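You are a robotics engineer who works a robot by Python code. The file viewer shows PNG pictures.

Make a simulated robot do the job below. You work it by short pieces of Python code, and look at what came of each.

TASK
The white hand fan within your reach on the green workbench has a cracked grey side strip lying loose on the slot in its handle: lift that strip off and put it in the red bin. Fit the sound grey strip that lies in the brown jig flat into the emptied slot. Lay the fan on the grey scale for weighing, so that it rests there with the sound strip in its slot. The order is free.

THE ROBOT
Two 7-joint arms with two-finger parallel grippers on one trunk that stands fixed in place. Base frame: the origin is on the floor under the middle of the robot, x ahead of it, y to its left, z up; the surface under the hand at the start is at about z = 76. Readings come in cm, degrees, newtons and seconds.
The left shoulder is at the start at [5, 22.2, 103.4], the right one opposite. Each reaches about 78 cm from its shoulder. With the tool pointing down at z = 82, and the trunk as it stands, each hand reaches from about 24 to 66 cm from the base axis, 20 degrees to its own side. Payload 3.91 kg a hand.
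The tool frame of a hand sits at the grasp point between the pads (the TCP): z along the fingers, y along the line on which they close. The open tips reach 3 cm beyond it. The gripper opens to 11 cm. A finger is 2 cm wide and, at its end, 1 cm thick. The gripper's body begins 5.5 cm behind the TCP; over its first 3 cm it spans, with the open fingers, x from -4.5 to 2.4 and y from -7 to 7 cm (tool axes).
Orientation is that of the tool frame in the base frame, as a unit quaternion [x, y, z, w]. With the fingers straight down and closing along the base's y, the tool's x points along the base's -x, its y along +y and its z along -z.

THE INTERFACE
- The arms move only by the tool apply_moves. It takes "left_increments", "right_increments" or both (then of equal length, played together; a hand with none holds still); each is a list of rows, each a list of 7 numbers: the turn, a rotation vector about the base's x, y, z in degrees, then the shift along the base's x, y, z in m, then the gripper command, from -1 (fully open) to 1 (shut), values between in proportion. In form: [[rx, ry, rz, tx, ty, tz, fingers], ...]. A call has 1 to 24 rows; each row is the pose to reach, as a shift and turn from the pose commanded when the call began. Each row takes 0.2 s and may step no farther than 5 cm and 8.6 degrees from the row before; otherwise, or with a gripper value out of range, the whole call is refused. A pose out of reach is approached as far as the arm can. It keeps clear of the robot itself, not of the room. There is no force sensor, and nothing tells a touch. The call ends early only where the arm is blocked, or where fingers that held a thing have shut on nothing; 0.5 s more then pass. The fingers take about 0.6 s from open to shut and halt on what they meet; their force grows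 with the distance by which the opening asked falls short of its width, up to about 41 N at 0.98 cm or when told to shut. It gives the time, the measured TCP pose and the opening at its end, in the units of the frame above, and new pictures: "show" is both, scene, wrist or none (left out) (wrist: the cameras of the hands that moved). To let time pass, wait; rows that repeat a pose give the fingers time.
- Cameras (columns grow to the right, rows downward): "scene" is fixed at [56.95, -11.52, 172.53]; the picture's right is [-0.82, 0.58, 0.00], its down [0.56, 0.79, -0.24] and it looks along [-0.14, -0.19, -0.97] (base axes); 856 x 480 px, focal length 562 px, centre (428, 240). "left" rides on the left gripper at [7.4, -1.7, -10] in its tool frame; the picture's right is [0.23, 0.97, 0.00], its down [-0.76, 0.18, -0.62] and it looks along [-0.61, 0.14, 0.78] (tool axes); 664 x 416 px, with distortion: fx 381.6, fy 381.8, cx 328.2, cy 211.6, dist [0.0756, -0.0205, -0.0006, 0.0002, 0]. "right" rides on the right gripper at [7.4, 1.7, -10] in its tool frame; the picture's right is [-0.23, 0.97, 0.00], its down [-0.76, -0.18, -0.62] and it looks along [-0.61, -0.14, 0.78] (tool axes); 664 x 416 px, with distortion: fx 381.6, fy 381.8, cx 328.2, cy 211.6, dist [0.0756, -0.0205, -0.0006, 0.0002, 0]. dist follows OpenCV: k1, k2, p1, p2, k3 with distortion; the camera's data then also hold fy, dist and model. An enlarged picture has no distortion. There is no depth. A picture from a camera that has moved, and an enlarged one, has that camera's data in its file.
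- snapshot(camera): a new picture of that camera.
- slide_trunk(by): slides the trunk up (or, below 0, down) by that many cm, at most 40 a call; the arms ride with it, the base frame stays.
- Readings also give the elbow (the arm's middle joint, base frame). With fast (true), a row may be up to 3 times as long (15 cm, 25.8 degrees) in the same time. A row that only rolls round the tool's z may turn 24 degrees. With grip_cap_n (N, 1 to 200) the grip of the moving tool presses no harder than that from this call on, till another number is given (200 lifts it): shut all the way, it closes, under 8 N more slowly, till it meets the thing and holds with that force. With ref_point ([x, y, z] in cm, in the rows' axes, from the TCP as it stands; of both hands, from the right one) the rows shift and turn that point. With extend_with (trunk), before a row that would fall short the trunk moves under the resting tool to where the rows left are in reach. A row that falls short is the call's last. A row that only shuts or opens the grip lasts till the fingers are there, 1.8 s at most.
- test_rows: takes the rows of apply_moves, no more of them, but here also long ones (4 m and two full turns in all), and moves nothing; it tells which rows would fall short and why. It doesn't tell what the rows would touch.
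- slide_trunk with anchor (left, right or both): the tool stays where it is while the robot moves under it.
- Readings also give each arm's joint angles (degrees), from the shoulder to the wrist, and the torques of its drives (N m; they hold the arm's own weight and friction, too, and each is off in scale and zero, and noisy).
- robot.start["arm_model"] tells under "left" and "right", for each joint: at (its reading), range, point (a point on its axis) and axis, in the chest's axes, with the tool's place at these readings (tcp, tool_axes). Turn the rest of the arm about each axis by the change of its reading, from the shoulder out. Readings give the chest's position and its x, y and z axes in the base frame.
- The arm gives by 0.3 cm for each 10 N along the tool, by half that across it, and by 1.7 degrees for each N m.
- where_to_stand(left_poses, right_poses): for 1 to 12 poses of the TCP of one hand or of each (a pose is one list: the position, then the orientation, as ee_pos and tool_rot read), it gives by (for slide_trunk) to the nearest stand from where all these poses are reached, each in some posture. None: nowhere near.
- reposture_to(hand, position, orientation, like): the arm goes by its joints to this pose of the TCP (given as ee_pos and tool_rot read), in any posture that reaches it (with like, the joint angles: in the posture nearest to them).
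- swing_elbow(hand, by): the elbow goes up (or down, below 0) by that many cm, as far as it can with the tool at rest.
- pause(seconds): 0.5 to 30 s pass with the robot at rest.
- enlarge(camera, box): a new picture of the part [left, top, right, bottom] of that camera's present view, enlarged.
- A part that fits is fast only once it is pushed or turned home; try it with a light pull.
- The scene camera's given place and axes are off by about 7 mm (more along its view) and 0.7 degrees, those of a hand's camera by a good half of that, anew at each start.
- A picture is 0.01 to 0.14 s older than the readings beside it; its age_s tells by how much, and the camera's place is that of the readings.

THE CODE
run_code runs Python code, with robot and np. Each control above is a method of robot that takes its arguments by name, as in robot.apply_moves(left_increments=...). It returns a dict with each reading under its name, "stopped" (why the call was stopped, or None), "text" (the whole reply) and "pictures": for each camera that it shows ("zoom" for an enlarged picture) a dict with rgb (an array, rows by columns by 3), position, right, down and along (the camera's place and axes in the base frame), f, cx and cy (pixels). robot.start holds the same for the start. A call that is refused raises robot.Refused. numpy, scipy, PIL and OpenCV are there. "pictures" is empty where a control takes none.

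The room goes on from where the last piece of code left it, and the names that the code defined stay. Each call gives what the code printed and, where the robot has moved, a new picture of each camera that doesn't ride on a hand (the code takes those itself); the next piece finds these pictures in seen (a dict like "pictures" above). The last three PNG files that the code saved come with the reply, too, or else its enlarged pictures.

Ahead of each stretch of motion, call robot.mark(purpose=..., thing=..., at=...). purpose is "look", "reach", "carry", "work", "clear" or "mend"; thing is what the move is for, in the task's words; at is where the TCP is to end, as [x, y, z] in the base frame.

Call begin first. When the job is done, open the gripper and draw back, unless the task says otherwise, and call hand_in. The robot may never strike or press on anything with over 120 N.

Request:
begin()

```text
The code runs in /workdir/runs/start0.
time_s: 0.0
left_ee_pos: [40.15, -4.22, 108.02]
left_tool_rot: [0.0, 1.0, 0.001, 0.001]
left_grip_width: 11.01
left_joint angles: [114.0, 1.9, -75.3, 71.5, -70.7, 111.1, -103.6]
left_joint torques: [17.52, 1.54, 6.03, -1.61, -0.14, 0.01, -0.04]
left_elbow: [32.0, 21.01, 116.08]
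right_ee_pos: [30.12, -39.57, 107.22]
right_tool_rot: [0.001, 1.0, 0.0, -0.001]
right_grip_width: 10.98
right_joint angles: [10.9, 116.1, 16.1, 107.0, 124.1, -106.4, 23.2]
right_joint torques: [3.2, 7.53, 6.22, -2.15, 0.1, -0.03, -0.03]
right_elbow: [4.36, -48.83, 116.98]
trunk travel left (down, up): [-27.6, 20.7]
chest position: [0.04, 0.03, 103.34]
chest axes: [[1.0, 0.0002, 0.0], [-0.0002, 1.0, 0.0], [0.0, 0.0, 1.0]]
at 0 s; pictures: scene
```

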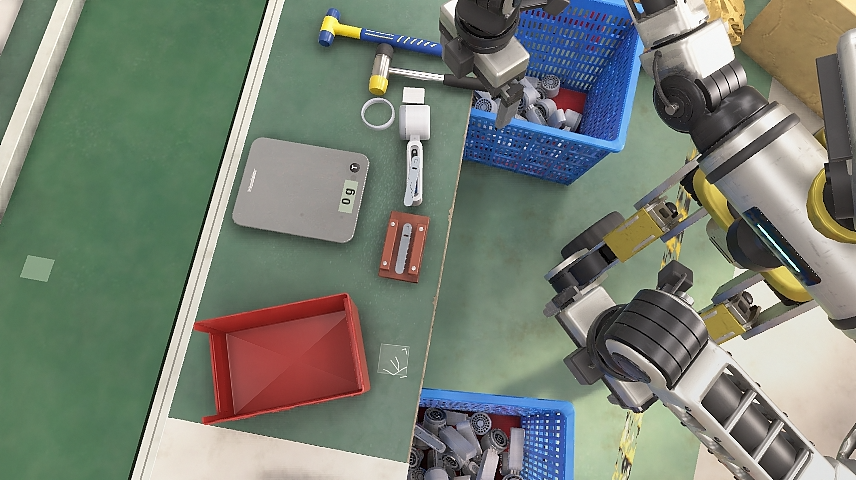

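```python
from PIL import Image
import cv2
print(robot.start.keys())
print(robot.start['arm_model'])
S=robot.start['pictures']['scene']
print({k:v for k,v in S.items() if k!='rgb'})
z1=robot.enlarge(camera='scene',box=[360,80,470,220]); print(z1['text'])
z2=robot.enlarge(camera='scene',box=[360,200,450,290])
z3=robot.enlarge(camera='scene',box=[210,60,490,300])
for z in (z1,z2,z3):
    p=z['pictures']['zoom']; print(p['rgb'].shape,{k:v for k,v in p.items() if k!='rgb'})
```

```text
dict_keys(['stopped', 'text', 'time_s', 'left_ee_pos', 'left_tool_rot', 'left_grip_width', 'left_joint angles', 'left_joint torques', 'left_elbow', 'right_ee_pos', 'right_tool_rot', 'right_grip_width', 'right_joint angles', 'right_joint torques', 'right_elbow', 'trunk travel left (down, up)', 'chest position', 'chest axes', 'pictures', 'arm_model'])
{'left': {'at': [113.98, 1.87, -75.32, 71.48, -70.74, 111.14, -103.61], 'range': [[-66.0, 170.0], [-23.0, 147.0], [-147.0, 147.0], [2.0, 144.0], [-164.0, 164.0], [-115.0, 115.0], [-172.0, 172.0]], 'point': [[5.0, 15.78, 0.0], [5.0, 22.22, 0.0], [13.15, 22.51, 3.63], [32.03, 21.26, 12.58], [35.83, 13.58, 16.52], [40.14, -4.17, 23.58], [40.14, -4.17, 18.08]], 'axis': [[0.0, -1.0, 0.0], [-0.4064, 0.0, 0.9137], [-0.9132, -0.0326, -0.4062], [0.4007, -0.2532, -0.8805], [-0.2197, 0.9064, -0.3607], [0.9719, 0.2356, 0.0], [0.0, 0.0001, 1.0]], 'slides': [False, False, False, False, False, False, False], 'tcp': [40.14, -4.17, 4.58], 'tool_axes': [[-1.0, -0.0003, 0.0], [-0.0003, 1.0, -0.0001], [0.0, -0.0001, -1.0]]}, 'right': {'at': [10.94, 116.11, 16.1, 106.98, 124.11, -106.38, 23.24], 'range': [[-66.0, 170.0], [-23.0, 147.0], [-147.0, 147.0], [2.0, 144.0], [-164.0, 164.0], [-115.0, 115.0], [-172.0, 172.0]], 'point': [[5.0, -15.78, 0.0], [5.0, -22.22, 0.0],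 [4.25, -30.24, 3.86], [4.31, -48.7, 13.71], [12.79, -46.86, 17.39], [30.05, -39.43, 22.91], [30.05, -39.43, 17.41]], 'axis': [[0.0, -1.0, 0.0], [-0.9818, 0.0, -0.1899], [-0.0836, -0.898, 0.4321], [-0.4361, 0.4228, 0.7944], [0.8813, 0.379, 0.2821], [0.3951, -0.9186, -0.0002], [0.0001, 0.0002, -1.0]], 'slides': [False, False, False, False, False, False, False], 'tcp': [30.05, -39.43, 3.91], 'tool_axes': [[-1.0, -0.0006, -0.0001], [-0.0006, 1.0, 0.0002], [0.0001, 0.0002, -1.0]]}}
{'position': array([ 56.95, -11.52, 172.53]), 'right': array([-0.8156,  0.5786,  0.    ]), 'down': array([ 0.5619,  0.7921, -0.2384]), 'along': array([-0.138 , -0.1945, -0.9712]), 'f': 562.4, 'cx': 428.0, 'cy': 240.0, 'age_s': 0.053}
3.43 times; it has an f, cx and cy of its own
(480, 856, 3) {'position': array([ 56.95, -11.52, 172.53]), 'right': array([-0.8156,  0.5786,  0.    ]), 'down': array([ 0.5619,  0.7921, -0.2384]), 'along': array([-0.138 , -0.1945, -0.9712]), 'f': 1928.1, 'cx': 472.6, 'cy': 548.6, 'age_s': 0.053}
(480, 856, 3) {'position': array([ 56.95, -11.52, 172.53]), 'right': array([-0.8156,  0.5786,  0.    ]), 'down': array([ 0.5619,  0.7921, -0.2384]), 'along': array([-0.138 , -0.1945, -0.9712]), 'f': 2999.3, 'cx': 550.7, 'cy': 213.3, 'age_s': 0.053}
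(480, 856, 3) {'position': array([ 56.95, -11.52, 172.53]), 'right': array([-0.8156,  0.5786,  0.    ]), 'down': array([ 0.5619,  0.7921, -0.2384]), 'along': array([-0.138 , -0.1945, -0.9712]), 'f': 1124.7, 'cx': 584.0, 'cy': 360.0, 'age_s': 0.053}
at 0 s; pictures: 002_zoom.png, 003_zoom.png, 004_zoom.png
```

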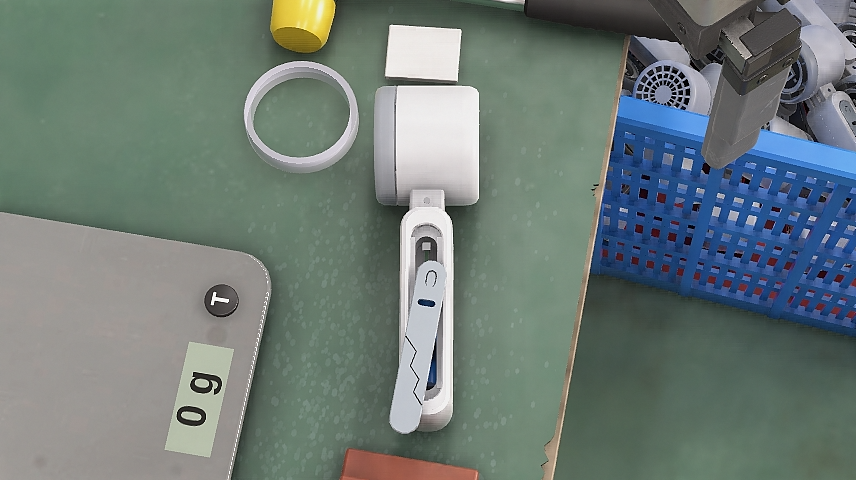

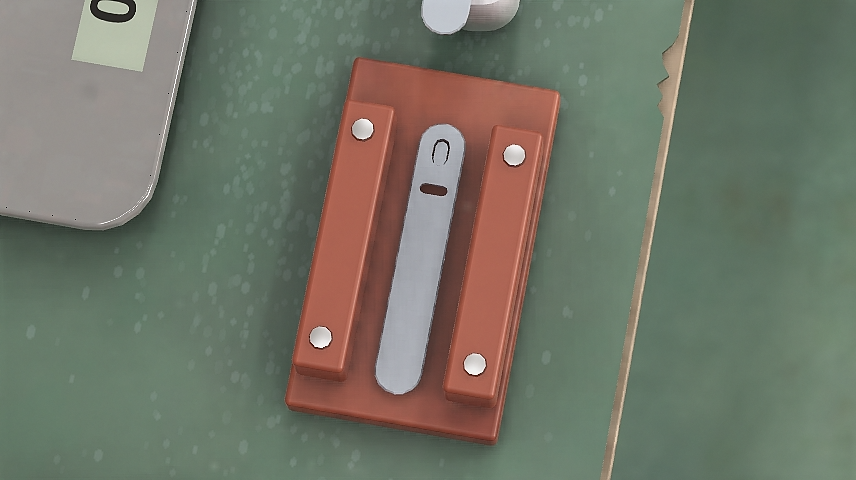

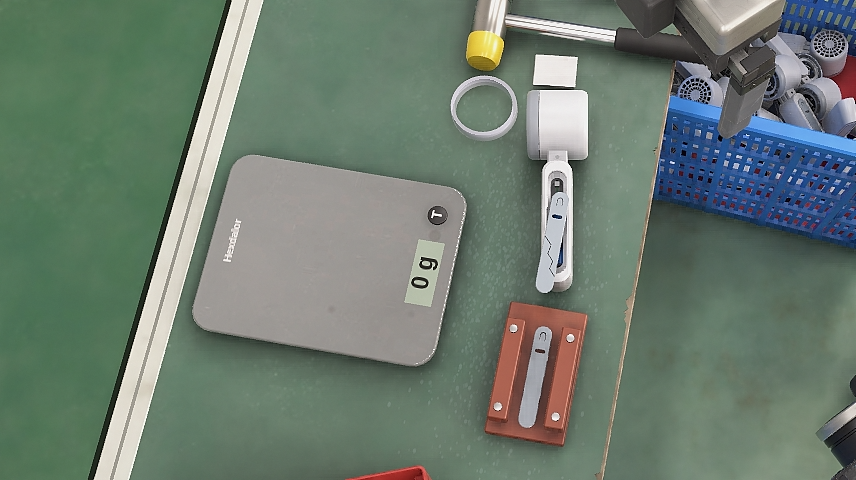

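```python
def ray(p,u,v):
    if 'dist' in p and p.get('dist') is not None:
        K=np.array([[p['f'],0,p['cx']],[0,p.get('fy',p['f']),p['cy']],[0,0,1.]])
        x,y=cv2.undistortPoints(np.array([[[u,v]]],float),K,np.array(p['dist'],float))[0,0]
    else:
        x,y=(u-p['cx'])/p['f'],(v-p['cy'])/p['f']
    d=np.array(p['along'])+x*np.array(p['right'])+y*np.array(p['down'])
    return np.array(p['position'],float),d/np.linalg.norm(d)
def onz(p,u,v,z):
    o,d=ray(p,u,v); return o+d*(z-o[2])/d[2]
def proj(p,X):
    X=np.array(X,float)-p['position']
    x=X@p['right']/(X@p['along']); y=X@p['down']/(X@p['along'])
    if p.get('dist') is not None:
        k1,k2,p1,p2,k3=p['dist']; r=x*x+y*y; s=1+k1*r+k2*r*r+k3*r**3
        x,y=x*s+2*p1*x*y+p2*(r+2*x*x), y*s+p1*(r+2*y*y)+2*p2*x*y
    return np.array([p['cx']+p['f']*x,p['cy']+p.get('fy',p['f'])*y])
def tri(obs):
    A=np.zeros((3,3));b=np.zeros(3);R=[]
    for p,u,v in obs:
        o,d=ray(p,u,v);M=np.eye(3)-np.outer(d,d);A+=M;b+=M@o;R.append((M,o))
    X=np.linalg.solve(A,b)
    return X,[np.linalg.norm(M@(X-o)) for M,o in R]
np.set_printoptions(precision=3,suppress=True)
Z1,Z2,Z3=[z['pictures']['zoom'] for z in (z1,z2,z3)]
for n,p,u,v,z in [('crack top',Z1,432,261,79.5),('crack bot',Z1,403,433,79.5),('handle top',Z1,427,208,79),('handle end',Z1,426,430,79),('head',Z1,427,143,81),('sound top',Z2,444,124,77.5),('sound bot',Z2,396,394,77.5),
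  ('scale1',Z3,238,153,78),('scale2',Z3,468,190,78),('scale3',Z3,432,368,78),('scale4',Z3,190,326,78),('bin',S,290,360,77),('binc1',S,350,293,86),('binc2',S,369,390,86),('binc3',S,205,422,86),('binc4',S,196,325,86)]:
    print(n,onz(p,u,v,z))
for c in ('left','right'):
    r=robot.snapshot(camera=c); p=r['pictures'][c]; globals()['W0'+c]=p
    print({k:v for k,v in p.items() if k!='rgb'})
    Image.fromarray(p['rgb']).save(c+'0.png')
z4=robot.enlarge(camera='scene',box=[380,135,450,215]); Z4=z4['pictures']['zoom']; Image.fromarray(Z4['rgb']).save('z4.png')
```

```text
crack top [ 36.603 -43.818  79.5  ]
crack bot [ 43.121 -37.077  79.5  ]
handle top [ 35.007 -46.564  79.   ]
handle end [ 42.004 -36.67   79.   ]
head [ 33.407 -48.767  81.   ]
sound top [ 44.558 -35.045  77.5  ]
sound bot [ 50.964 -28.55   77.5  ]
scale1 [ 57.918 -64.353  78.   ]
scale2 [ 42.918 -49.316  78.   ]
scale3 [ 54.64  -37.469  78.   ]
scale4 [ 69.77  -52.817  78.   ]
bin [ 73.963 -27.172  77.   ]
binc1 [ 59.394 -28.945  86.   ]
binc2 [ 65.097 -15.194  86.   ]
binc3 [ 87.261 -25.353  86.   ]
binc4 [ 81.294 -38.45   86.   ]
{'position': array([ 32.79,  -5.83, 118.01]), 'right': array([-0.228,  0.974, -0.002]), 'down': array([0.76 , 0.179, 0.624]), 'along': array([ 0.608,  0.141, -0.781]), 'f': 381.6, 'cx': 328.2, 'cy': 211.6, 'fy': 381.8, 'dist': array([ 0.076, -0.021, -0.001,  0.   ,  0.   ]), 'model': 'radial', 'age_s': 0.052}
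{'position': array([ 22.57, -37.67, 117.33]), 'right': array([0.226, 0.974, 0.   ]), 'down': array([ 0.762, -0.177,  0.623]), 'along': array([ 0.607, -0.141, -0.782]), 'f': 381.6, 'cx': 328.2, 'cy': 211.6, 'fy': 381.8, 'dist': array([ 0.076, -0.021, -0.001,  0.   ,  0.   ]), 'model': 'radial', 'age_s': 0.056}
at 0 s; pictures: left0.png, right0.png, z4.png
```

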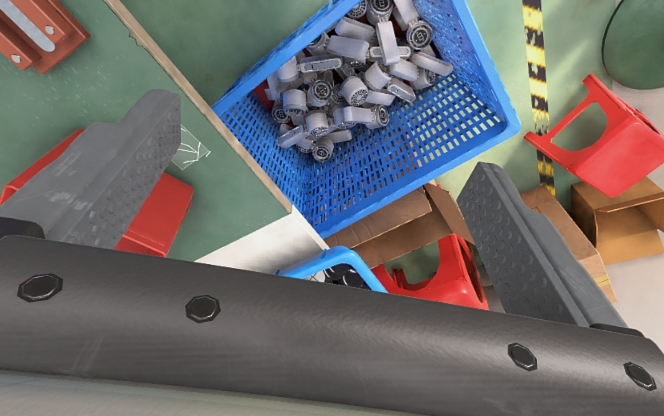

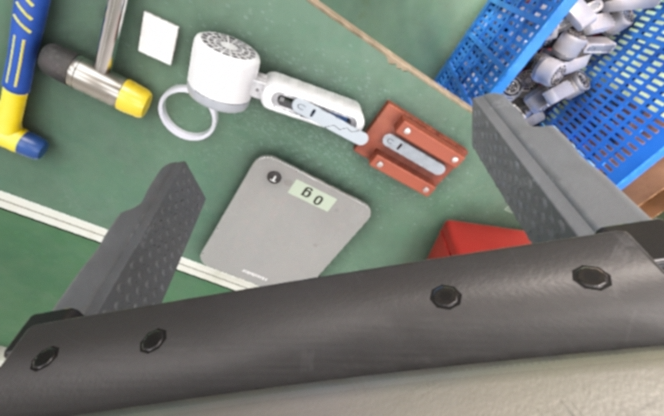

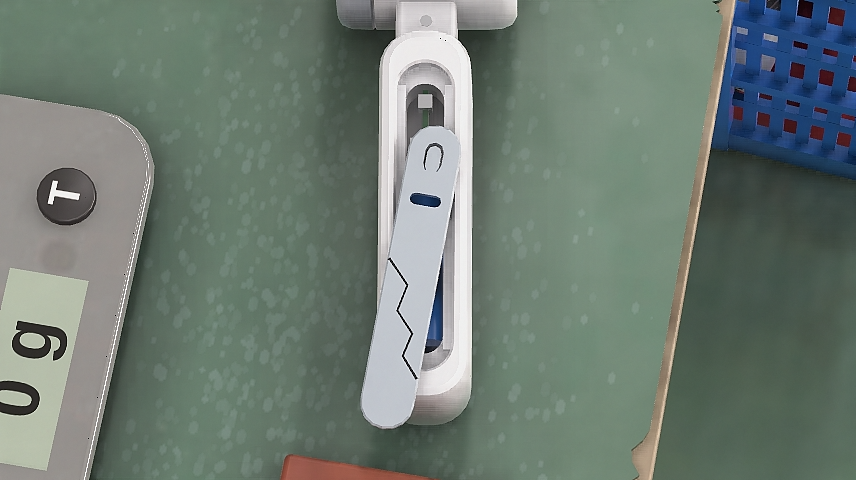

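```python
R1=robot.enlarge(camera='right',box=[250,60,380,155])['pictures']['zoom']
R2=robot.enlarge(camera='right',box=[345,95,475,200])['pictures']['zoom']
R3=robot.enlarge(camera='right',box=[130,0,300,150])['pictures']['zoom']
for p in (R1,R2,R3): print(p['rgb'].shape,{k:v for k,v in p.items() if k!='rgb'})
```

```text
(415, 664, 3) {'position': array([ 22.57, -37.67, 117.33]), 'right': array([0.226, 0.974, 0.   ]), 'down': array([ 0.762, -0.177,  0.623]), 'along': array([ 0.607, -0.141, -0.782]), 'f': 1695.0, 'cx': 390.2, 'cy': 664.9, 'age_s': 0.056}
(415, 664, 3) {'position': array([ 22.57, -37.67, 117.33]), 'right': array([0.226, 0.974, 0.   ]), 'down': array([ 0.762, -0.177,  0.623]), 'along': array([ 0.607, -0.141, -0.782]), 'f': 1519.5, 'cx': 9.5, 'cy': 460.4, 'age_s': 0.056}
(415, 664, 3) {'position': array([ 22.57, -37.67, 117.33]), 'right': array([0.226, 0.974, 0.   ]), 'down': array([ 0.762, -0.177,  0.623]), 'along': array([ 0.607, -0.141, -0.782]), 'f': 1079.8, 'cx': 646.0, 'cy': 585.4, 'age_s': 0.056}
at 0 s; pictures: 008_zoom.png, 009_zoom.png, 010_zoom.png
```

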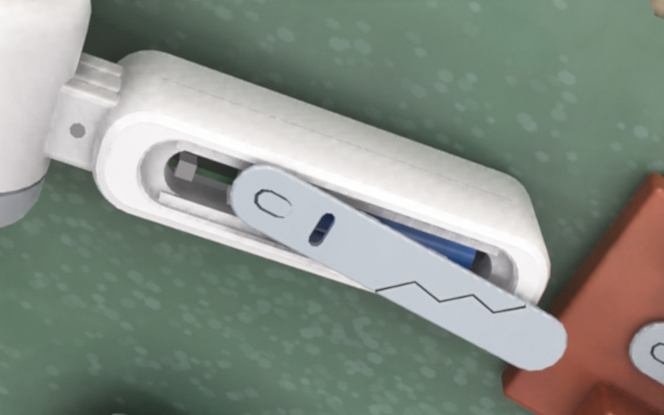

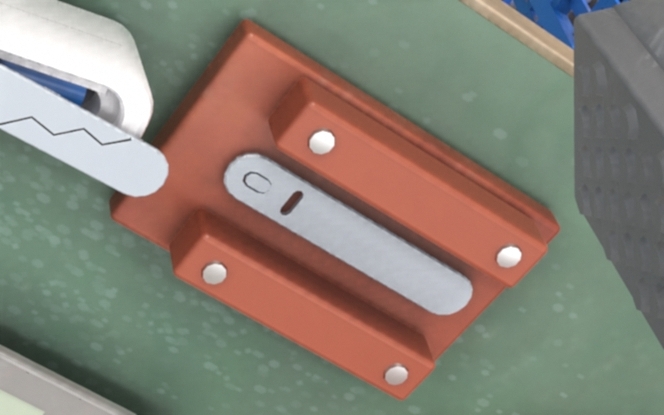

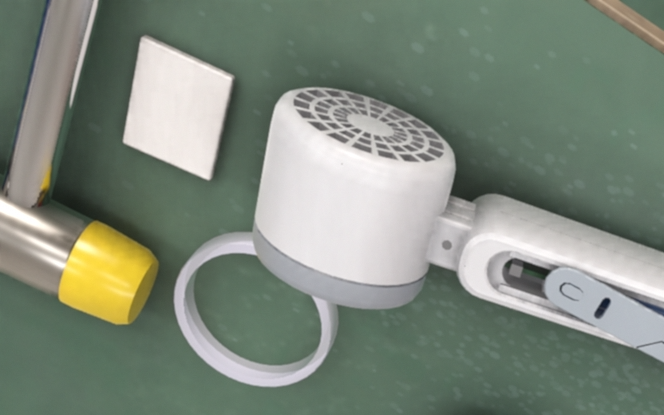

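```python
pairs={'pinTL':[(Z2,362,129),(R2,214,273)],'pinTR':[(Z2,513,155),(R2,321,141)],'pinBL':[(Z2,320,337),(R2,396,374)],'pinBR':[(Z2,474,364),(R2,509,257)],
'sound hole':[(Z2,433.5,189.5),(R2,292,203)],'sound U':[(Z2,441,152),(R2,257,182)],'crack hole':[(Z4,425,200),(R1,321,229)],'crackA':[(Z4,389,258),(R1,376,290)],'crackB':[(Z4,417,378),(R1,525,306)],'crack U':[(Z4,433,157),(R1,272,203)],
'switch':[(Z4,425,101),(R1,184,171)],'dot':[(Z4,426,20),(R1,77,130)],
'card1':[(Z1,461,28),(R3,141,36)],'card2':[(Z1,458,81),(R3,233,74)],'card3':[(Z1,385,76),(R3,212,179)],'card4':[(Z1,390,25),(R3,123,142)],
'jigTR':[(Z2,558,91),(R2,246,26)],'jigTL':[(Z2,356,58),(R2,110,210)],
'T':[(Z1,221,300),(W0right,274,178)]}
for k,o in pairs.items():
    X,e=tri(o); print(k,X,np.round(e,2))
L1=robot.enlarge(camera='left',box=[0,0,160,100])['pictures']['zoom']
R4=robot.enlarge(camera='right',box=[180,140,400,300])['pictures']['zoom']
Z5=robot.enlarge(camera='scene',box=[180,270,420,440])['pictures']['zoom']
```

```text
pinTL [ 47.082 -36.693  78.294] [0.45 0.45]
pinTR [ 43.578 -33.144  78.077] [0.44 0.44]
pinBL [ 52.093 -31.716  78.248] [0.39 0.39]
pinBR [ 48.596 -28.134  78.175] [0.39 0.39]
sound hole [ 46.186 -34.035  76.679] [0.45 0.45]
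sound U [ 45.251 -34.96   76.663] [0.46 0.46]
crack hole [ 38.357 -42.515  79.889] [0.53 0.53]
crackA [ 40.218 -41.662  79.771] [0.5 0.5]
crackB [ 41.623 -38.276  79.38 ] [0.49 0.49]
crack U [ 37.422 -43.427  80.052] [0.53 0.53]
switch [ 36.457 -45.258  79.454] [0.57 0.57]
dot [ 34.955 -47.301  79.598] [0.56 0.56]
card1 [ 26.773 -55.698  76.725] [0.61 0.61]
card2 [ 28.628 -53.436  76.141] [0.6 0.6]
card3 [ 31.768 -55.787  76.462] [0.54 0.54]
card4 [ 29.812 -58.09   76.748] [0.61 0.61]
jigTR [ 40.74  -34.609  75.777] [0.44 0.44]
jigTL [ 45.587 -39.447  76.006] [0.44 0.44]
T [ 46.495 -49.595  77.698] [0.52 0.52]
at 0 s; pictures: 011_zoom.png, 012_zoom.png, 013_zoom.png
```

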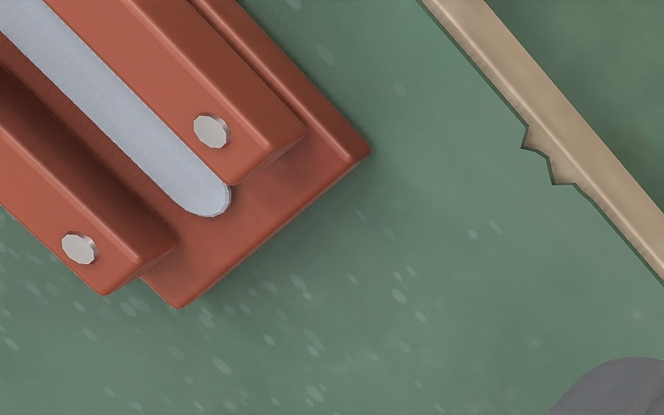

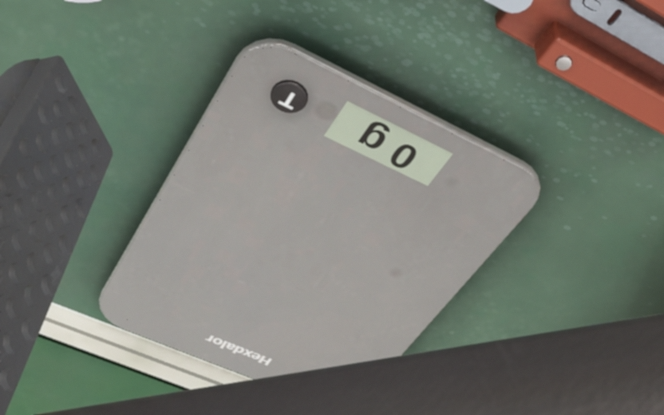

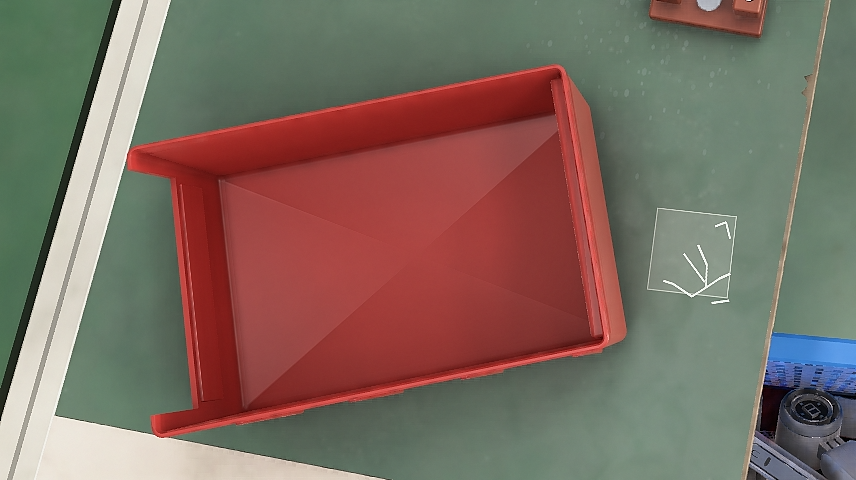

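```python
F1=robot.enlarge(camera='right',box=[90,140,250,240])['pictures']['zoom']
F2=robot.enlarge(camera='right',box=[430,80,590,180])['pictures']['zoom']
F3=robot.enlarge(camera='scene',box=[440,50,580,135])['pictures']['zoom']
for p in (F1,F2,F3): print({k:v for k,v in p.items() if k!='rgb'})
r=robot.snapshot(camera='right'); print(r.keys()); print(r['text'])
```

```text
{'position': array([ 22.57, -37.67, 117.33]), 'right': array([0.226, 0.974, 0.   ]), 'down': array([ 0.762, -0.177,  0.623]), 'along': array([ 0.607, -0.141, -0.782]), 'f': 1592.7, 'cx': 979.1, 'cy': 296.8, 'age_s': 0.056}
{'position': array([ 22.57, -37.67, 117.33]), 'right': array([0.226, 0.974, 0.   ]), 'down': array([ 0.762, -0.177,  0.623]), 'along': array([ 0.607, -0.141, -0.782]), 'f': 1596.6, 'cx': -409.7, 'cy': 542.7, 'age_s': 0.056}
{'position': array([ 56.95, -11.52, 172.53]), 'right': array([-0.816,  0.579,  0.   ]), 'down': array([ 0.562,  0.792, -0.238]), 'along': array([-0.138, -0.195, -0.971]), 'f': 3175.8, 'cx': -35.1, 'cy': 1072.9, 'age_s': 0.053}
dict_keys(['stopped', 'text', 'taken', 'pictures'])
taken
at 0 s; pictures: 014_zoom.png, 015_zoom.png, 016_zoom.png
```

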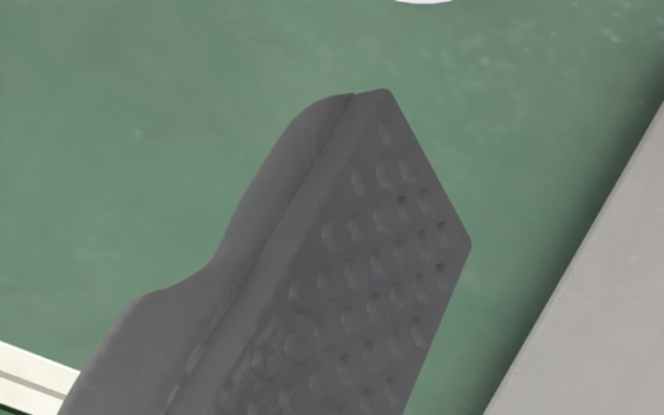

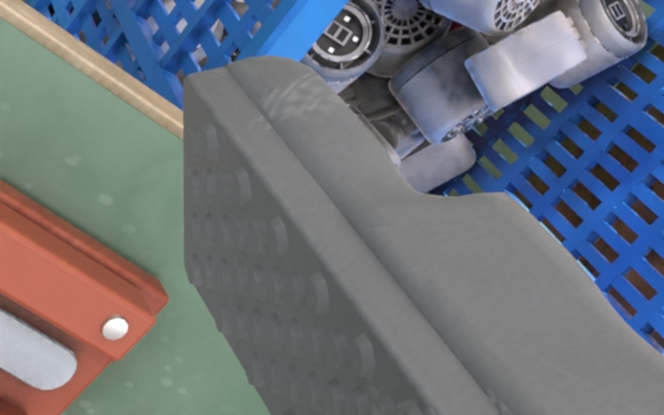

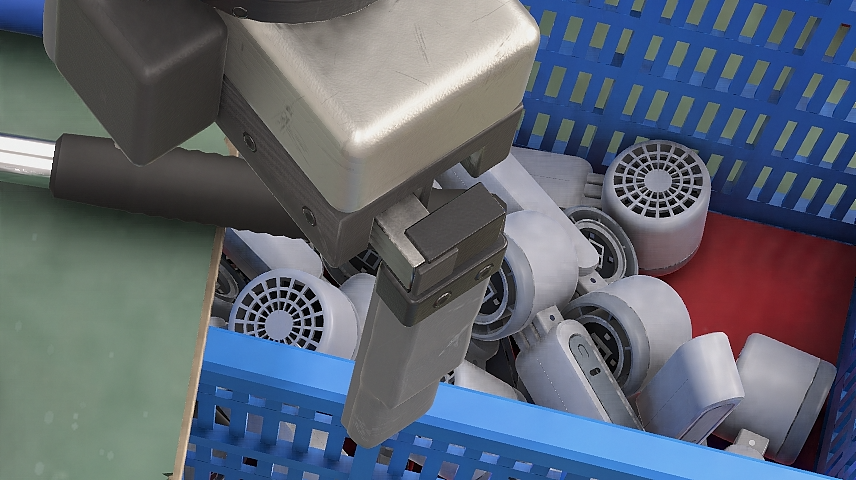

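```python
from scipy.spatial.transform import Rotation as Rot
from scipy.optimize import least_squares
def orth(M):
    U,s,Vt=np.linalg.svd(M); return U@Vt
def camR(p): return orth(np.array([p['right'],p['down'],p['along']]).T)
Rt0=Rot.from_quat(robot.start['right_tool_rot']).as_matrix()
Rtc=Rt0.T@camR(W0right); print(Rtc.T)
Rl=Rot.from_quat(robot.start['left_tool_rot']).as_matrix().T@camR(W0left); print(Rl.T)
ptc=np.array([7.4,1.7,-10])
def toolcam(p):
    q=dict(p); q['position']=ptc; q['right'],q['down'],q['along']=Rtc.T; return q
for p,u,v in [(F1,387,88),(F1,472,244),(F2,185,75),(F2,186,275)]:
    o,d=ray(toolcam(p),u,v); y=np.sign(d[1]*15+1.7)*5.5
    print(onz(toolcam(p),u,v,3.0), o+d*(y-o[1])/d[1])
Rdown=Rot.from_quat([0,1,0,0])
def Ry(yaw): return Rot.from_euler('z',yaw,degrees=True)*Rdown
def pose(p,R): return [float(x) for x in list(p)+list(R.as_quat())]
for n,P in {'crack across':[pose([40,-40.5,82.5],Ry(46))],'crack along':[pose([40,-40.5,82.5],Ry(-44))],'jig':[pose([48,-32,79.5],Ry(-45))],'bin':[pose([68,-24,84],Ry(0)),pose([68,-24,95],Ry(0))],'bin2':[pose([66,-24,84],Ry(0))],'fan':[pose([36,-46,80.5],Ry(55))],'scale':[pose([55,-54,82.5],Ry(45))]}.items():
    print(n,robot.where_to_stand(right_poses=P)['text'])
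```

```text
[[-0.224  0.975 -0.001]
 [-0.761 -0.175 -0.625]
 [-0.609 -0.139  0.781]]
[[ 0.228  0.974  0.003]
 [-0.762  0.18  -0.622]
 [-0.607  0.14   0.783]]
[ 0.978 -5.511  3.   ] [ 0.989 -5.5    2.979]
[-0.915 -5.498  3.   ] [-0.917 -5.5    3.004]
[1.06  5.411 3.   ] [0.909 5.5   3.311]
[-0.902  5.426  3.   ] [-1.067  5.5    3.259]
crack across by: 0.0
crack along by: 0.0
jig by: 0.0
bin by: None
bin2 by: None
fan by: 0.0
scale by: None
at 0 s; pictures: scene
```

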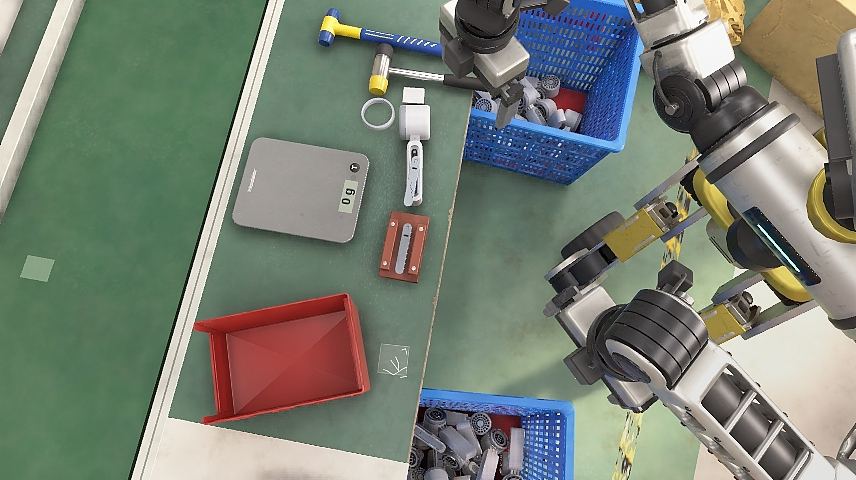

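```python
R5=robot.enlarge(camera='right',box=[410,190,550,280])['pictures']['zoom']
L2=robot.enlarge(camera='left',box=[0,100,260,270])['pictures']['zoom']
Z6=robot.enlarge(camera='scene',box=[310,280,430,410])['pictures']['zoom']
```

```text
at 0 s; pictures: 026_zoom.png, 027_zoom.png, 028_zoom.png
```

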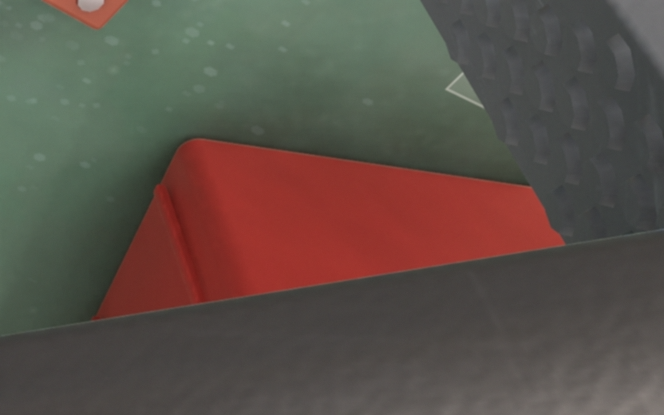

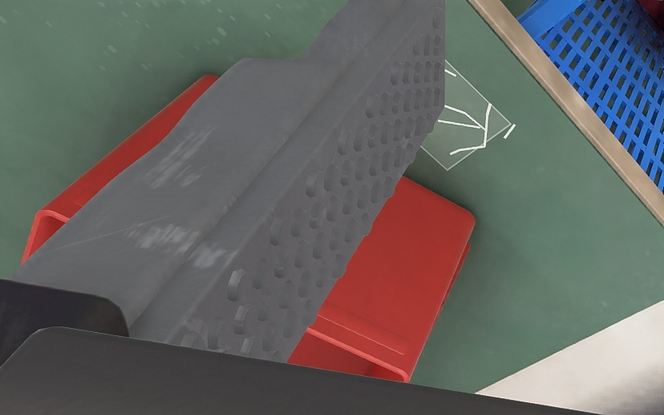

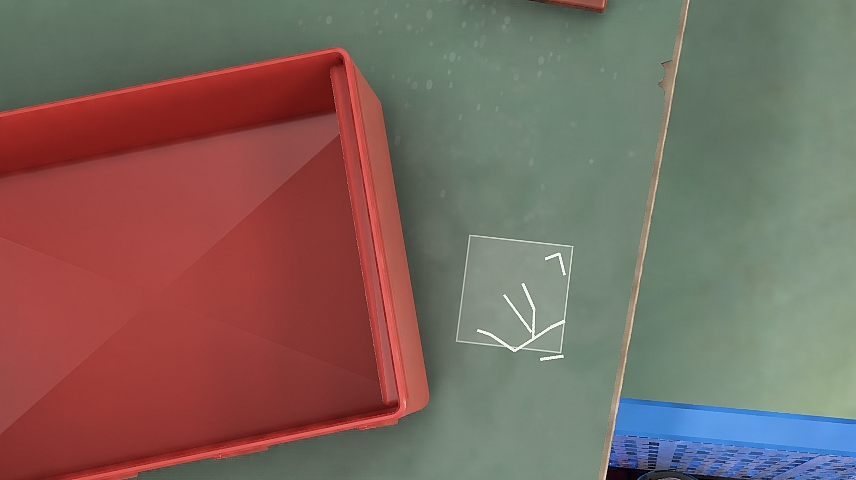

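```python
pairs2={'rim1':[(Z6,344,49),(L2,39,211)],'rim2':[(Z6,405,414),(L2,408,377)],'bot1':[(Z6,380,101),(L2,205,75),(R5,188,139)],'bot2':[(Z6,427,405),(L2,474,216)],
'sq1':[(Z6,456.5,341),(L2,447,169.5)],'sq2':[(Z6,561,352),(L2,511,124.5)],'sq3':[(Z6,470,235.5),(R5,447,88.5)],
'pinBL':[(Z2,320,337),(L1,78,248)],'pinBR':[(Z2,474,364),(L1,209.5,131)],'pinBLr':[(R2,396,374),(L1,78,248)],'pinBRr':[(R2,509,257),(L1,209.5,131)],
'notch1':[(Z2,661,56),(L1,522,147)],'notch3':[(Z2,657,84),(L1,553,184)]}
for k,o in pairs2.items():
    X,e=tri(o); print(k,X,np.round(e,2))
AM=robot.start['arm_model']['right']
def fk(q,chest=np.array([0,0,103.34])):
    T=np.eye(4);pts=[]
    for i in range(7):
        a=np.array(AM['axis'][i]);a/=np.linalg.norm(a);p=np.array(AM['point'][i])
        pts.append(T[:3,:3]@p+T[:3,3]+chest)
        R=Rot.from_rotvec(a*np.radians(q[i]-AM['at'][i])).as_matrix()
        M=np.eye(4);M[:3,:3]=R;M[:3,3]=p-R@p;T=T@M
    return T[:3,:3]@np.array(AM['tcp'])+T[:3,3]+chest, T[:3,:3]@np.array(AM['tool_axes']).T,pts
print(fk(robot.start['right_joint angles'])[:2])
P0=np.array([30.05,-39.43,107.3])
def row(p,R,g,p0,R0): return [float(x) for x in list((R*R0.inv()).as_rotvec(degrees=True))+list((np.array(p)-p0)/100)+[g]]
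for yaw in (46,-44):
    print(robot.test_rows(right_increments=[row([40,-40.5,92],Ry(yaw),-1,P0,Rdown),row([40,-40.5,82.5],Ry(yaw),-1,P0,Rdown)])['text'])
```

```text
rim1 [ 59.427 -28.948  88.86 ] [0.44 0.44]
rim2 [ 65.509 -15.67   88.651] [0.42 0.42]
bot1 [ 59.968 -28.944  76.14 ] [0.77 0.52 0.31]
bot2 [ 65.739 -16.066  76.269] [0.51 0.51]
sq1 [ 63.099 -17.57   76.152] [0.46 0.46]
sq2 [ 59.548 -14.418  76.188] [0.43 0.43]
sq3 [ 60.303 -21.04   75.117] [0.32 0.32]
pinBL [ 51.718 -31.423  79.595] [0.46 0.46]
pinBR [ 48.249 -27.895  79.627] [0.46 0.46]
pinBLr [ 51.713 -32.177  79.048] [0.02 0.02]
pinBRr [ 48.244 -28.659  79.003] [0.01 0.01]
notch1 [ 42.001 -24.038  89.216] [6.29 6.29]
notch3 [ 42.504 -23.382  89.539] [6.23 6.23]
(array([ 30.044, -39.43 , 107.224]), array([[-1.   , -0.002, -0.001],
       [-0.002,  1.   , -0.   ],
       [ 0.001, -0.   , -1.   ]]))
every row is in reach
every row is in reach
at 0 s; pictures: scene
```

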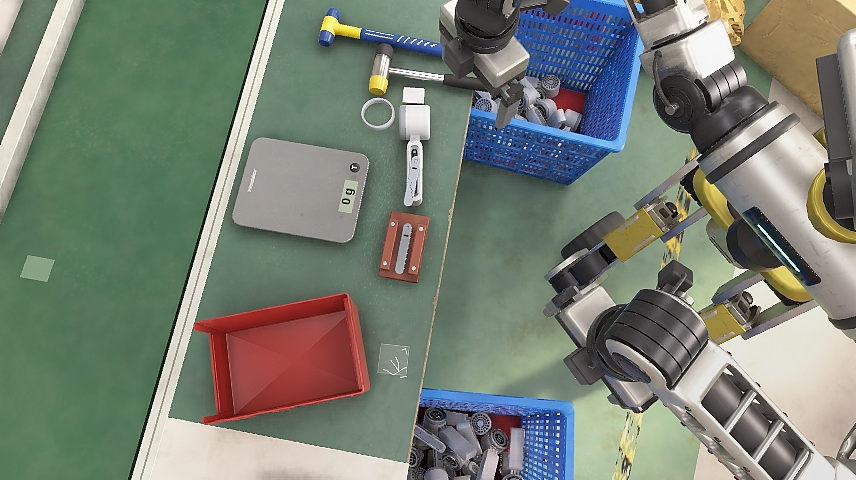

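```python
from scipy.spatial.transform import Slerp
from scipy.interpolate import PchipInterpolator
cmd={'p':P0.copy(),'R':Rdown,'w':11.0}
log=[]
def G(w): return float(np.clip(1-2*w/11.0,-1,1))
def plan(wps,vmax=3.5,amax=7.0,nmin=3):
    # wps: list of (p,R,w); smooth path through them, eased at both ends
    ps=[cmd['p']]+[np.array(w[0],float) for w in wps]; Rs=[cmd['R']]+[w[1] for w in wps]; ws=[cmd['w']]+[w[2] for w in wps]
    s=[0]
    for i in range(1,len(ps)):
        s.append(s[-1]+max(np.linalg.norm(ps[i]-ps[i-1])/vmax,np.degrees((Rs[i]*Rs[i-1].inv()).magnitude())/amax,0.05))
    s=np.array(s); P=PchipInterpolator(s,np.array(ps)); SR=Slerp(s,Rot.concatenate(Rs))
    n=min(24,max(nmin,int(np.ceil(s[-1]*1.1))+2))
    v=np.minimum(1,np.minimum(np.arange(n)+1,n-np.arange(n))/2.5); t=np.minimum(np.cumsum(v)/v.sum(),1)*s[-1]
    return [(P(x),SR(x),float(np.interp(x,s,ws))) for x in t]
def rows_of(path): return [row(p,R,G(w),cmd['p'],cmd['R']) for p,R,w in path]
def go(wps,show='wrist',cap=None,**k):
    path=plan(wps,**k); kw={} if cap is None else {'grip_cap_n':cap}
    r=robot.apply_moves(right_increments=rows_of(path),show=show,**kw)
    cmd['p'],cmd['R'],cmd['w']=path[-1]
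    log.append((dict(cmd),r))
    print('rows',len(path),'stopped',r['stopped'],'t',r['time_s'],'cmd',cmd['p'],'read',r['right_ee_pos'],'rot err',(Rot.from_quat(r['right_tool_rot'])*cmd['R'].inv()).as_rotvec(degrees=True),'w',r['right_grip_width'])
    print(' q',r['right_joint angles'],'tau',r['right_joint torques'],'chest',r['chest position'],'elbow',r['right_elbow'])
    if r['stopped']: print(r['text'])
    return r
def dirv(a): return np.array([np.cos(np.radians(a)),np.sin(np.radians(a)),0])
def tilt(head,t): return Rot.from_rotvec(dirv(head+90)*np.radians(t))   # plane that descends along 'head' by t deg
Rc=tilt(54,5.5)*Ry(46); nC=tilt(54,5.5).apply([0,0,1])
pre=np.array([40.4,-40.4,79.6])+nC*10.5
robot.mark(purpose='reach',thing='cracked grey side strip',at=[float(x) for x in pre])
r=go([(pre,Rc,6.0)])
A0=r['pictures']['right']; Image.fromarray(A0['rgb']).save('A0.png'); print({k:v for k,v in A0.items() if k!='rgb'})
```

```text
rows 10 stopped None t 2.6 cmd [ 40.992 -39.586  90.052] read [40.93, -39.77, 90.04] rot err [-0.056  0.336 -0.021] w 5.9
 q [-33.0, 122.6, 23.7, 99.6, 112.4, -78.3, -23.6] tau [6.76, 5.35, 6.76, -1.74, 0.01, -0.09, 0.04] chest [0.04, 0.03, 103.37] elbow [15.8, -46.82, 116.57]
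{'position': array([ 35.14, -42.85, 100.74]), 'right': array([-0.543,  0.839, -0.031]), 'down': array([0.694, 0.469, 0.546]), 'along': array([ 0.473,  0.275, -0.837]), 'f': 381.6, 'cx': 328.2, 'cy': 211.6, 'fy': 381.8, 'dist': array([ 0.076, -0.021, -0.001,  0.   ,  0.   ]), 'model': 'radial', 'age_s': 0.041}
at 3 s; pictures: scene, A0.png
```

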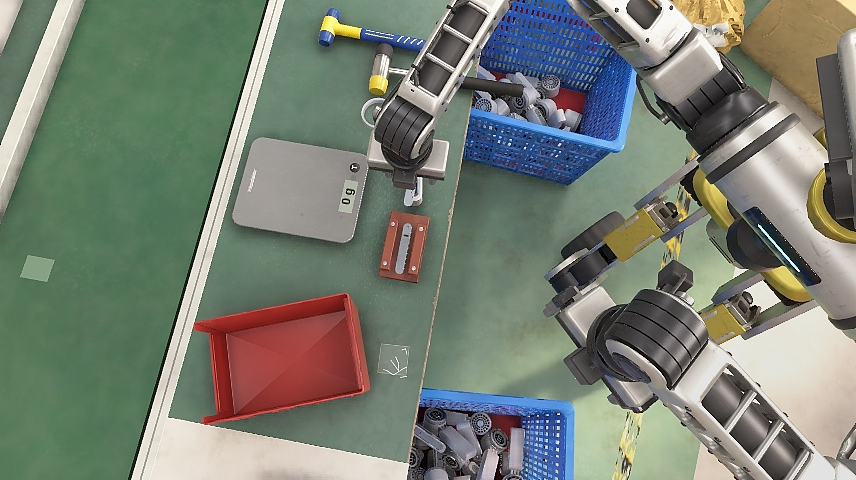

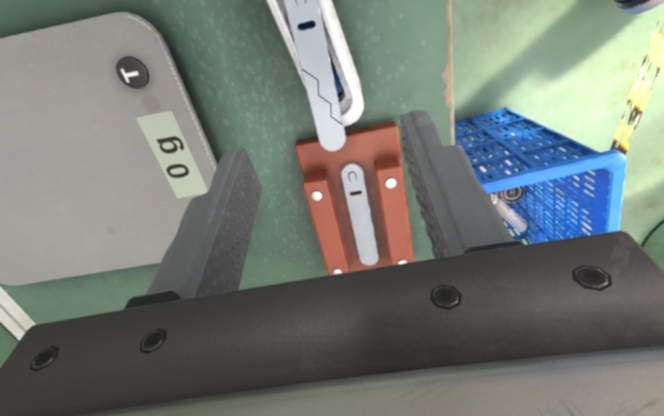

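```python
def enl(box,c='right'): return robot.enlarge(camera=c,box=box)['pictures']['zoom']
A1=enl([240,0,400,100]); A2=enl([250,70,410,170]); A3=enl([265,155,455,275])
A4=enl([400,40,520,130]); A5=enl([80,40,280,205]); A6=enl([190,130,310,205]); A7=enl([360,95,480,170])
for n in ('A1','A2','A3'): Image.fromarray(globals()[n]['rgb']).save(n+'.png')
print({k:v for k,v in A1.items() if k!='rgb'})
pf,Rf,_=fk(r['right_joint angles']); print(pf,(Rot.from_matrix(Rf)*cmd['R'].inv()).as_rotvec(degrees=True))
Rr=Rot.from_quat(r['right_tool_rot']); print(Rr.inv().apply(A0['position']-r['right_ee_pos']), (Rr.as_matrix().T@camR(A0)).T)
print(Rt0.T@(W0right['position']-robot.start['right_ee_pos']))
```

```text
{'position': array([ 35.14, -42.85, 100.74]), 'right': array([-0.543,  0.839, -0.031]), 'down': array([0.694, 0.469, 0.546]), 'along': array([ 0.473,  0.275, -0.837]), 'f': 1599.5, 'cx': 365.7, 'cy': 870.9, 'age_s': 0.041}
[ 40.991 -39.742  90.005] [-0.041  0.313 -0.002]
[  7.274   1.922 -10.044] [[-0.228  0.974 -0.001]
 [-0.761 -0.178 -0.624]
 [-0.607 -0.141  0.782]]
[  7.574   1.885 -10.095]
at 3 s; pictures: A1.png, A2.png, A3.png
```

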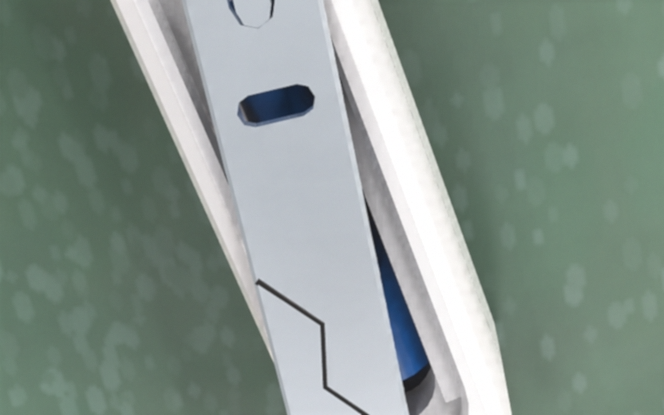

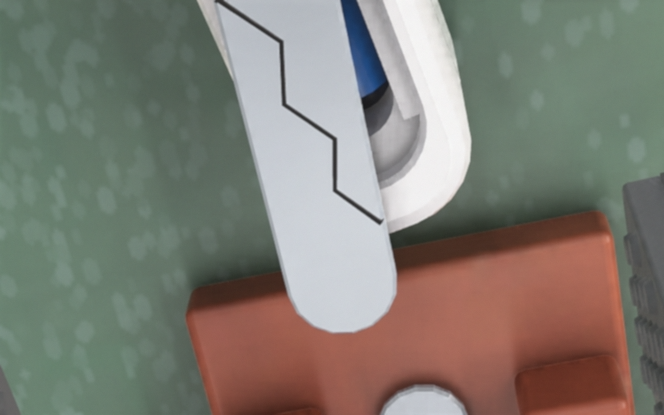

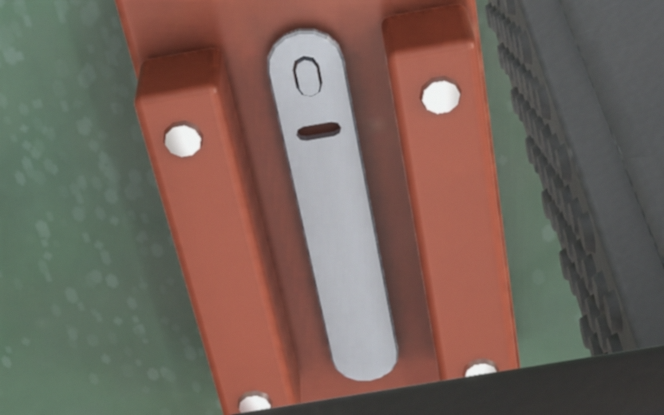

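```python
for n in ('A5','A6','A7'): Image.fromarray(globals()[n]['rgb']).save(n+'.png')
```

```text
at 3 s; pictures: A5.png, A6.png, A7.png
```

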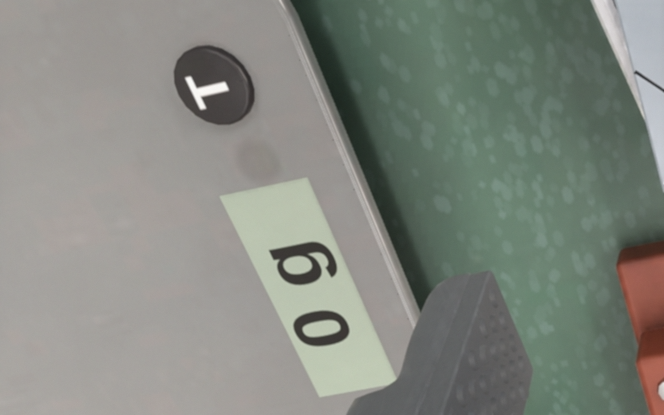

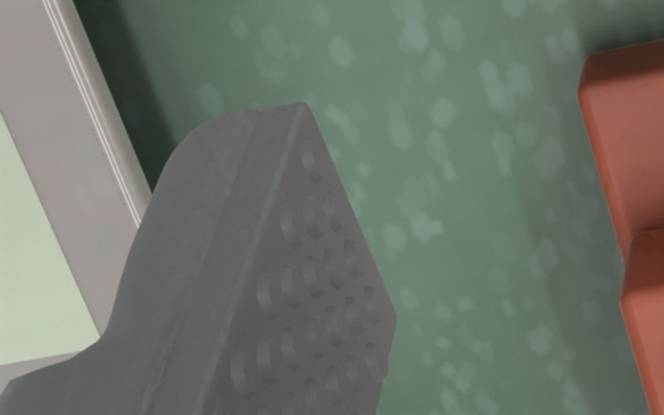

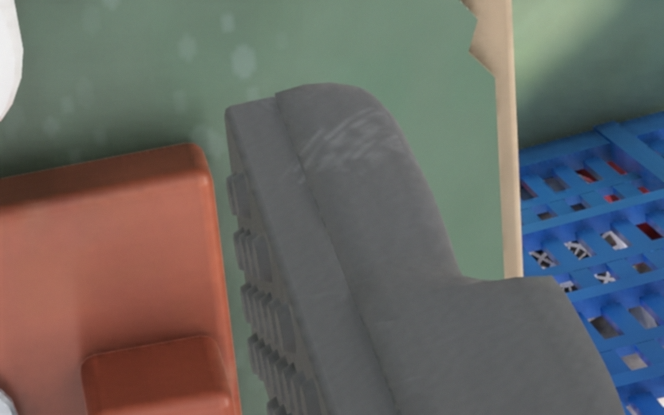

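```python
Rtc0=orth(np.array([[-0.2265,0.974,0],[-0.7615,-0.177,-0.6235],[-0.6073,-0.1412,0.7818]]).T); ptc0=np.array([7.4,1.72,-10.0])
views={}
def addview(name,r,pic):
    Rr=Rot.from_quat(r['right_tool_rot']); pf,Rf,_=fk(r['right_joint angles'],np.array([0,0,r['chest position'][2]]))
    Rc_=Rot.from_matrix(camR(pic)@Rtc0.T)
    Rm=Rot.concatenate([Rr,Rot.from_matrix(Rf),Rc_]).mean()
    pc=pic['position']-Rm.apply(ptc0)
    views[name]=(0.45*np.array(r['right_ee_pos'])+0.4*pf+0.15*pc,Rm)
    print(name,'read',r['right_ee_pos'],'fk',pf,'cam',pc)
def tag(name,*ps):
    for p in ps: p['view']=name
addview('0',robot.start,W0right); addview('A',r,A0)
tag('S',S,Z1,Z2,Z3,Z4,Z5,Z6,F3); tag('L',W0left,L1,L2); tag('0',W0right,R1,R2,R3,R4,R5,F1,F2); tag('A',A0,A1,A2,A3,A4,A5,A6,A7)
OB={'pinTL':[(Z2,362.5,129),(R2,214,273.5),(A3,183,141)],'pinTR':[(Z2,513.5,155),(R2,321.5,142),(A3,440,97.5)],
'pinBL':[(Z2,320,337),(R2,396,375),(L1,77.5,249)],'pinBR':[(Z2,474.5,364),(R2,509,257),(L1,209,132)],
'shole':[(Z2,433.5,189.5),(R2,292,203),(A3,319,131)],
'chole':[(Z4,425,200),(R1,321.5,229.5),(A1,276,105)],
'c0':[(Z4,389,258),(R1,376,290.5),(A1,258,281)],'c1':[(Z4,407.5,287),(R1,416,282),(A2,281,42)],'c2':[(Z4,397.5,311),(R1,440,301),(A2,284,104)],
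'c3':[(Z4,412,334),(R1,473,295),(A2,334,138)],'c4':[(Z4,403,356),(R1,495,312),(A2,335,190)],'c5':[(Z4,417,378.5),(R1,525,306),(A2,382,222)],
'switch':[(Z4,425,101),(R1,184,171)],'dot':[(Z4,426,20.5),(R1,77.5,130)],
'd0':[(Z1,189,342),(R4,324,136),(A5,220,196)],'d1':[(Z1,234,349),(R4,347,101),(A5,307,178)],'d2':[(Z1,211,457),(R4,453,154)],'d3':[(Z1,164,449),(R4,429,186),(A5,320,397)],
'card3':[(Z1,385,76),(R3,211,180)],'card4':[(Z1,390,25),(R3,123,142)],
'sq1':[(Z6,456.5,341),(L2,447,169.5)],'sq2':[(Z6,561,352),(L2,511,124.5)],'sq3':[(Z6,470,235.5),(R5,447,88.5)],
'n1':[(Z6,661,62),(L1,522,147)],'n3':[(Z6,657,84),(L1,553,184)],'m3':[(Z2,657,84),(A7,469,51)],'m2':[(Z2,667,78),(A7,477,20)]}
FO=[(F1,387,88,1,-1,11.0),(F1,472,244,-1,-1,11.0),(F2,185,75,1,1,11.0),(F2,186,275,-1,1,11.0),(A6,304,101,1,-1,5.93),(A6,397,318,-1,-1,5.93),(A7,224,107,1,1,5.93)]
def ba(verbose=True):
    global CAM,PT,MOUNT,TOOL
    vn=list(views); pn=list(OB); X0=np.array([tri(OB[k])[0] for k in pn]); nv=len(vn)
    def unpack(x):
        C={}; T={}
        C['S']=(S['position']+x[0:3],Rot.from_rotvec(np.radians(x[3:6])).as_matrix()@camR(S))
        C['L']=(W0left['position']+x[6:9],Rot.from_rotvec(np.radians(x[9:12])).as_matrix()@camR(W0left))
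        m=(ptc0+x[12:15],Rot.from_rotvec(np.radians(x[15:18])).as_matrix()@Rtc0)
        for i,n in enumerate(vn):
            d=x[21+6*i:27+6*i]; p=views[n][0]+d[:3]; R=(Rot.from_rotvec(np.radians(d[3:]))*views[n][1]).as_matrix()
            C[n]=(p+R@m[0],R@m[1]); T[n]=(p,R)
        return C,m,T,X0+x[21+6*nv:].reshape(-1,3)
    def pr(c,p,X):
        q=dict(p); q['position']=c[0]; q['right'],q['down'],q['along']=c[1].T; return proj(q,X)
    sig=np.array([.6,.6,.9]+[.5]*3+[.28]*3+[.28]*3+[.25]*3+[.25]*3+[.05,.05,.04]+([.05]*3+[.07]*3)*nv)
    def res(x):
        C,m,T,X=unpack(x); out=[x[:len(sig)]/sig]
        for k,Xi in zip(pn,X):
            for p,u,v in OB[k]: out.append((pr(C[p['view']],p,Xi)-[u,v])/0.8)
        for p,u,v,sx,sy,w in FO: out.append((pr(m,p,[sx*(0.97+x[18]),sy*(w/2+x[19]),3+x[20]])-[u,v])/3)
        return np.concatenate(out)
    sol=least_squares(res,np.zeros(21+6*nv+3*len(pn)),loss='soft_l1',f_scale=2)
    CAM,MOUNT,TOOL,X=unpack(sol.x); PT=dict(zip(pn,X)); sd=np.sqrt(np.diag(np.linalg.inv(sol.jac.T@sol.jac)))
    print('cost',sol.cost,'max res',np.abs(sol.fun).max()); print('scene',sol.x[:6],'left',sol.x[6:12]); print('mount',sol.x[12:18],'sd',sd[12:18],'fing',sol.x[18:21])
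    for i,n in enumerate(vn): print(n,sol.x[21+6*i:27+6*i],TOOL[n][0])
    if verbose:
        for i,k in enumerate(pn): print(k,PT[k],sd[21+6*nv+3*i:][:3])
    print('finger res',sol.fun[-2*len(FO):]*3)
def cal(p):
    q=dict(p); c=CAM[p['view']]; q['position']=c[0]; q['right'],q['down'],q['along']=c[1].T; return q
ba()
```

```text
0 read [30.12, -39.57, 107.22] fk [ 30.044 -39.43  107.224] cam [ 29.96  -39.389 107.322]
A read [40.93, -39.77, 90.04] fk [ 40.991 -39.742  90.035] cam [ 40.875 -39.534  90.071]
cost 30.473824267989 max res 6.2616221754709045
scene [-0.687 -0.021 -0.125 -0.494 -0.266  0.7  ] left [ 0.149 -0.181 -0.395 -0.048  0.131  0.497]
mount [-0.02   0.026 -0.235 -0.267  0.129  0.117] sd [0.058 0.045 0.085 0.14  0.143 0.12 ] fing [-0.002  0.04  -0.002]
0 [-0.033  0.009  0.003  0.02   0.002 -0.062] [ 30.032 -39.478 107.241]
A [ 0.033 -0.003  0.007  0.003  0.023  0.026] [ 40.979 -39.727  90.05 ]
pinTL [ 47.023 -37.067  78.802] [0.088 0.064 0.155]
pinTR [ 43.489 -33.533  78.826] [0.079 0.067 0.15 ]
pinBL [ 51.958 -32.123  78.821] [0.105 0.078 0.164]
pinBR [ 48.411 -28.581  78.877] [0.094 0.08  0.16 ]
shole [ 46.093 -34.436  77.251] [0.086 0.069 0.16 ]
chole [ 38.4   -42.918  80.237] [0.069 0.052 0.152]
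c0 [ 40.258 -42.067  80.123] [0.072 0.053 0.151]
c1 [ 40.302 -41.096  79.99 ] [0.072 0.054 0.151]
c2 [ 40.953 -40.643  79.976] [0.073 0.054 0.149]
c3 [ 40.987 -39.84   79.929] [0.073 0.055 0.148]
c4 [ 41.581 -39.432  79.896] [0.074 0.056 0.148]
c5 [ 41.612 -38.653  79.872] [0.074 0.056 0.147]
switch [ 36.546 -45.727  79.611] [0.071 0.058 0.161]
dot [ 35.069 -47.809  79.601] [0.071 0.061 0.165]
d0 [ 49.279 -49.199  77.399] [0.106 0.075 0.182]
d1 [ 47.567 -47.498  77.455] [0.099 0.069 0.181]
d2 [ 51.736 -43.206  77.548] [0.109 0.077 0.185]
d3 [ 53.481 -44.915  77.482] [0.117 0.073 0.179]
card3 [ 31.908 -56.713  75.713] [0.085 0.111 0.241]
card4 [ 29.901 -59.265  75.587] [0.086 0.128 0.258]
sq1 [ 63.113 -17.943  75.707] [0.159 0.135 0.233]
sq2 [ 59.487 -14.812  75.839] [0.148 0.141 0.234]
sq3 [ 60.011 -21.513  75.766] [0.142 0.117 0.197]
n1 [ 48.255 -23.063  75.6  ] [0.101 0.107 0.192]
n3 [ 48.976 -22.354  75.628] [0.103 0.109 0.193]
m3 [ 37.945 -33.338  76.765] [0.07 0.07 0.16]
m2 [ 37.643 -33.435  76.595] [0.07  0.071 0.162]
finger res [-0.735 -0.423 -0.585  1.597 -0.852  0.56  -1.162 -4.427  1.823 -0.52
  0.393  2.57   0.831 -0.046]
at 3 s; pictures: none, as the robot has not moved
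```

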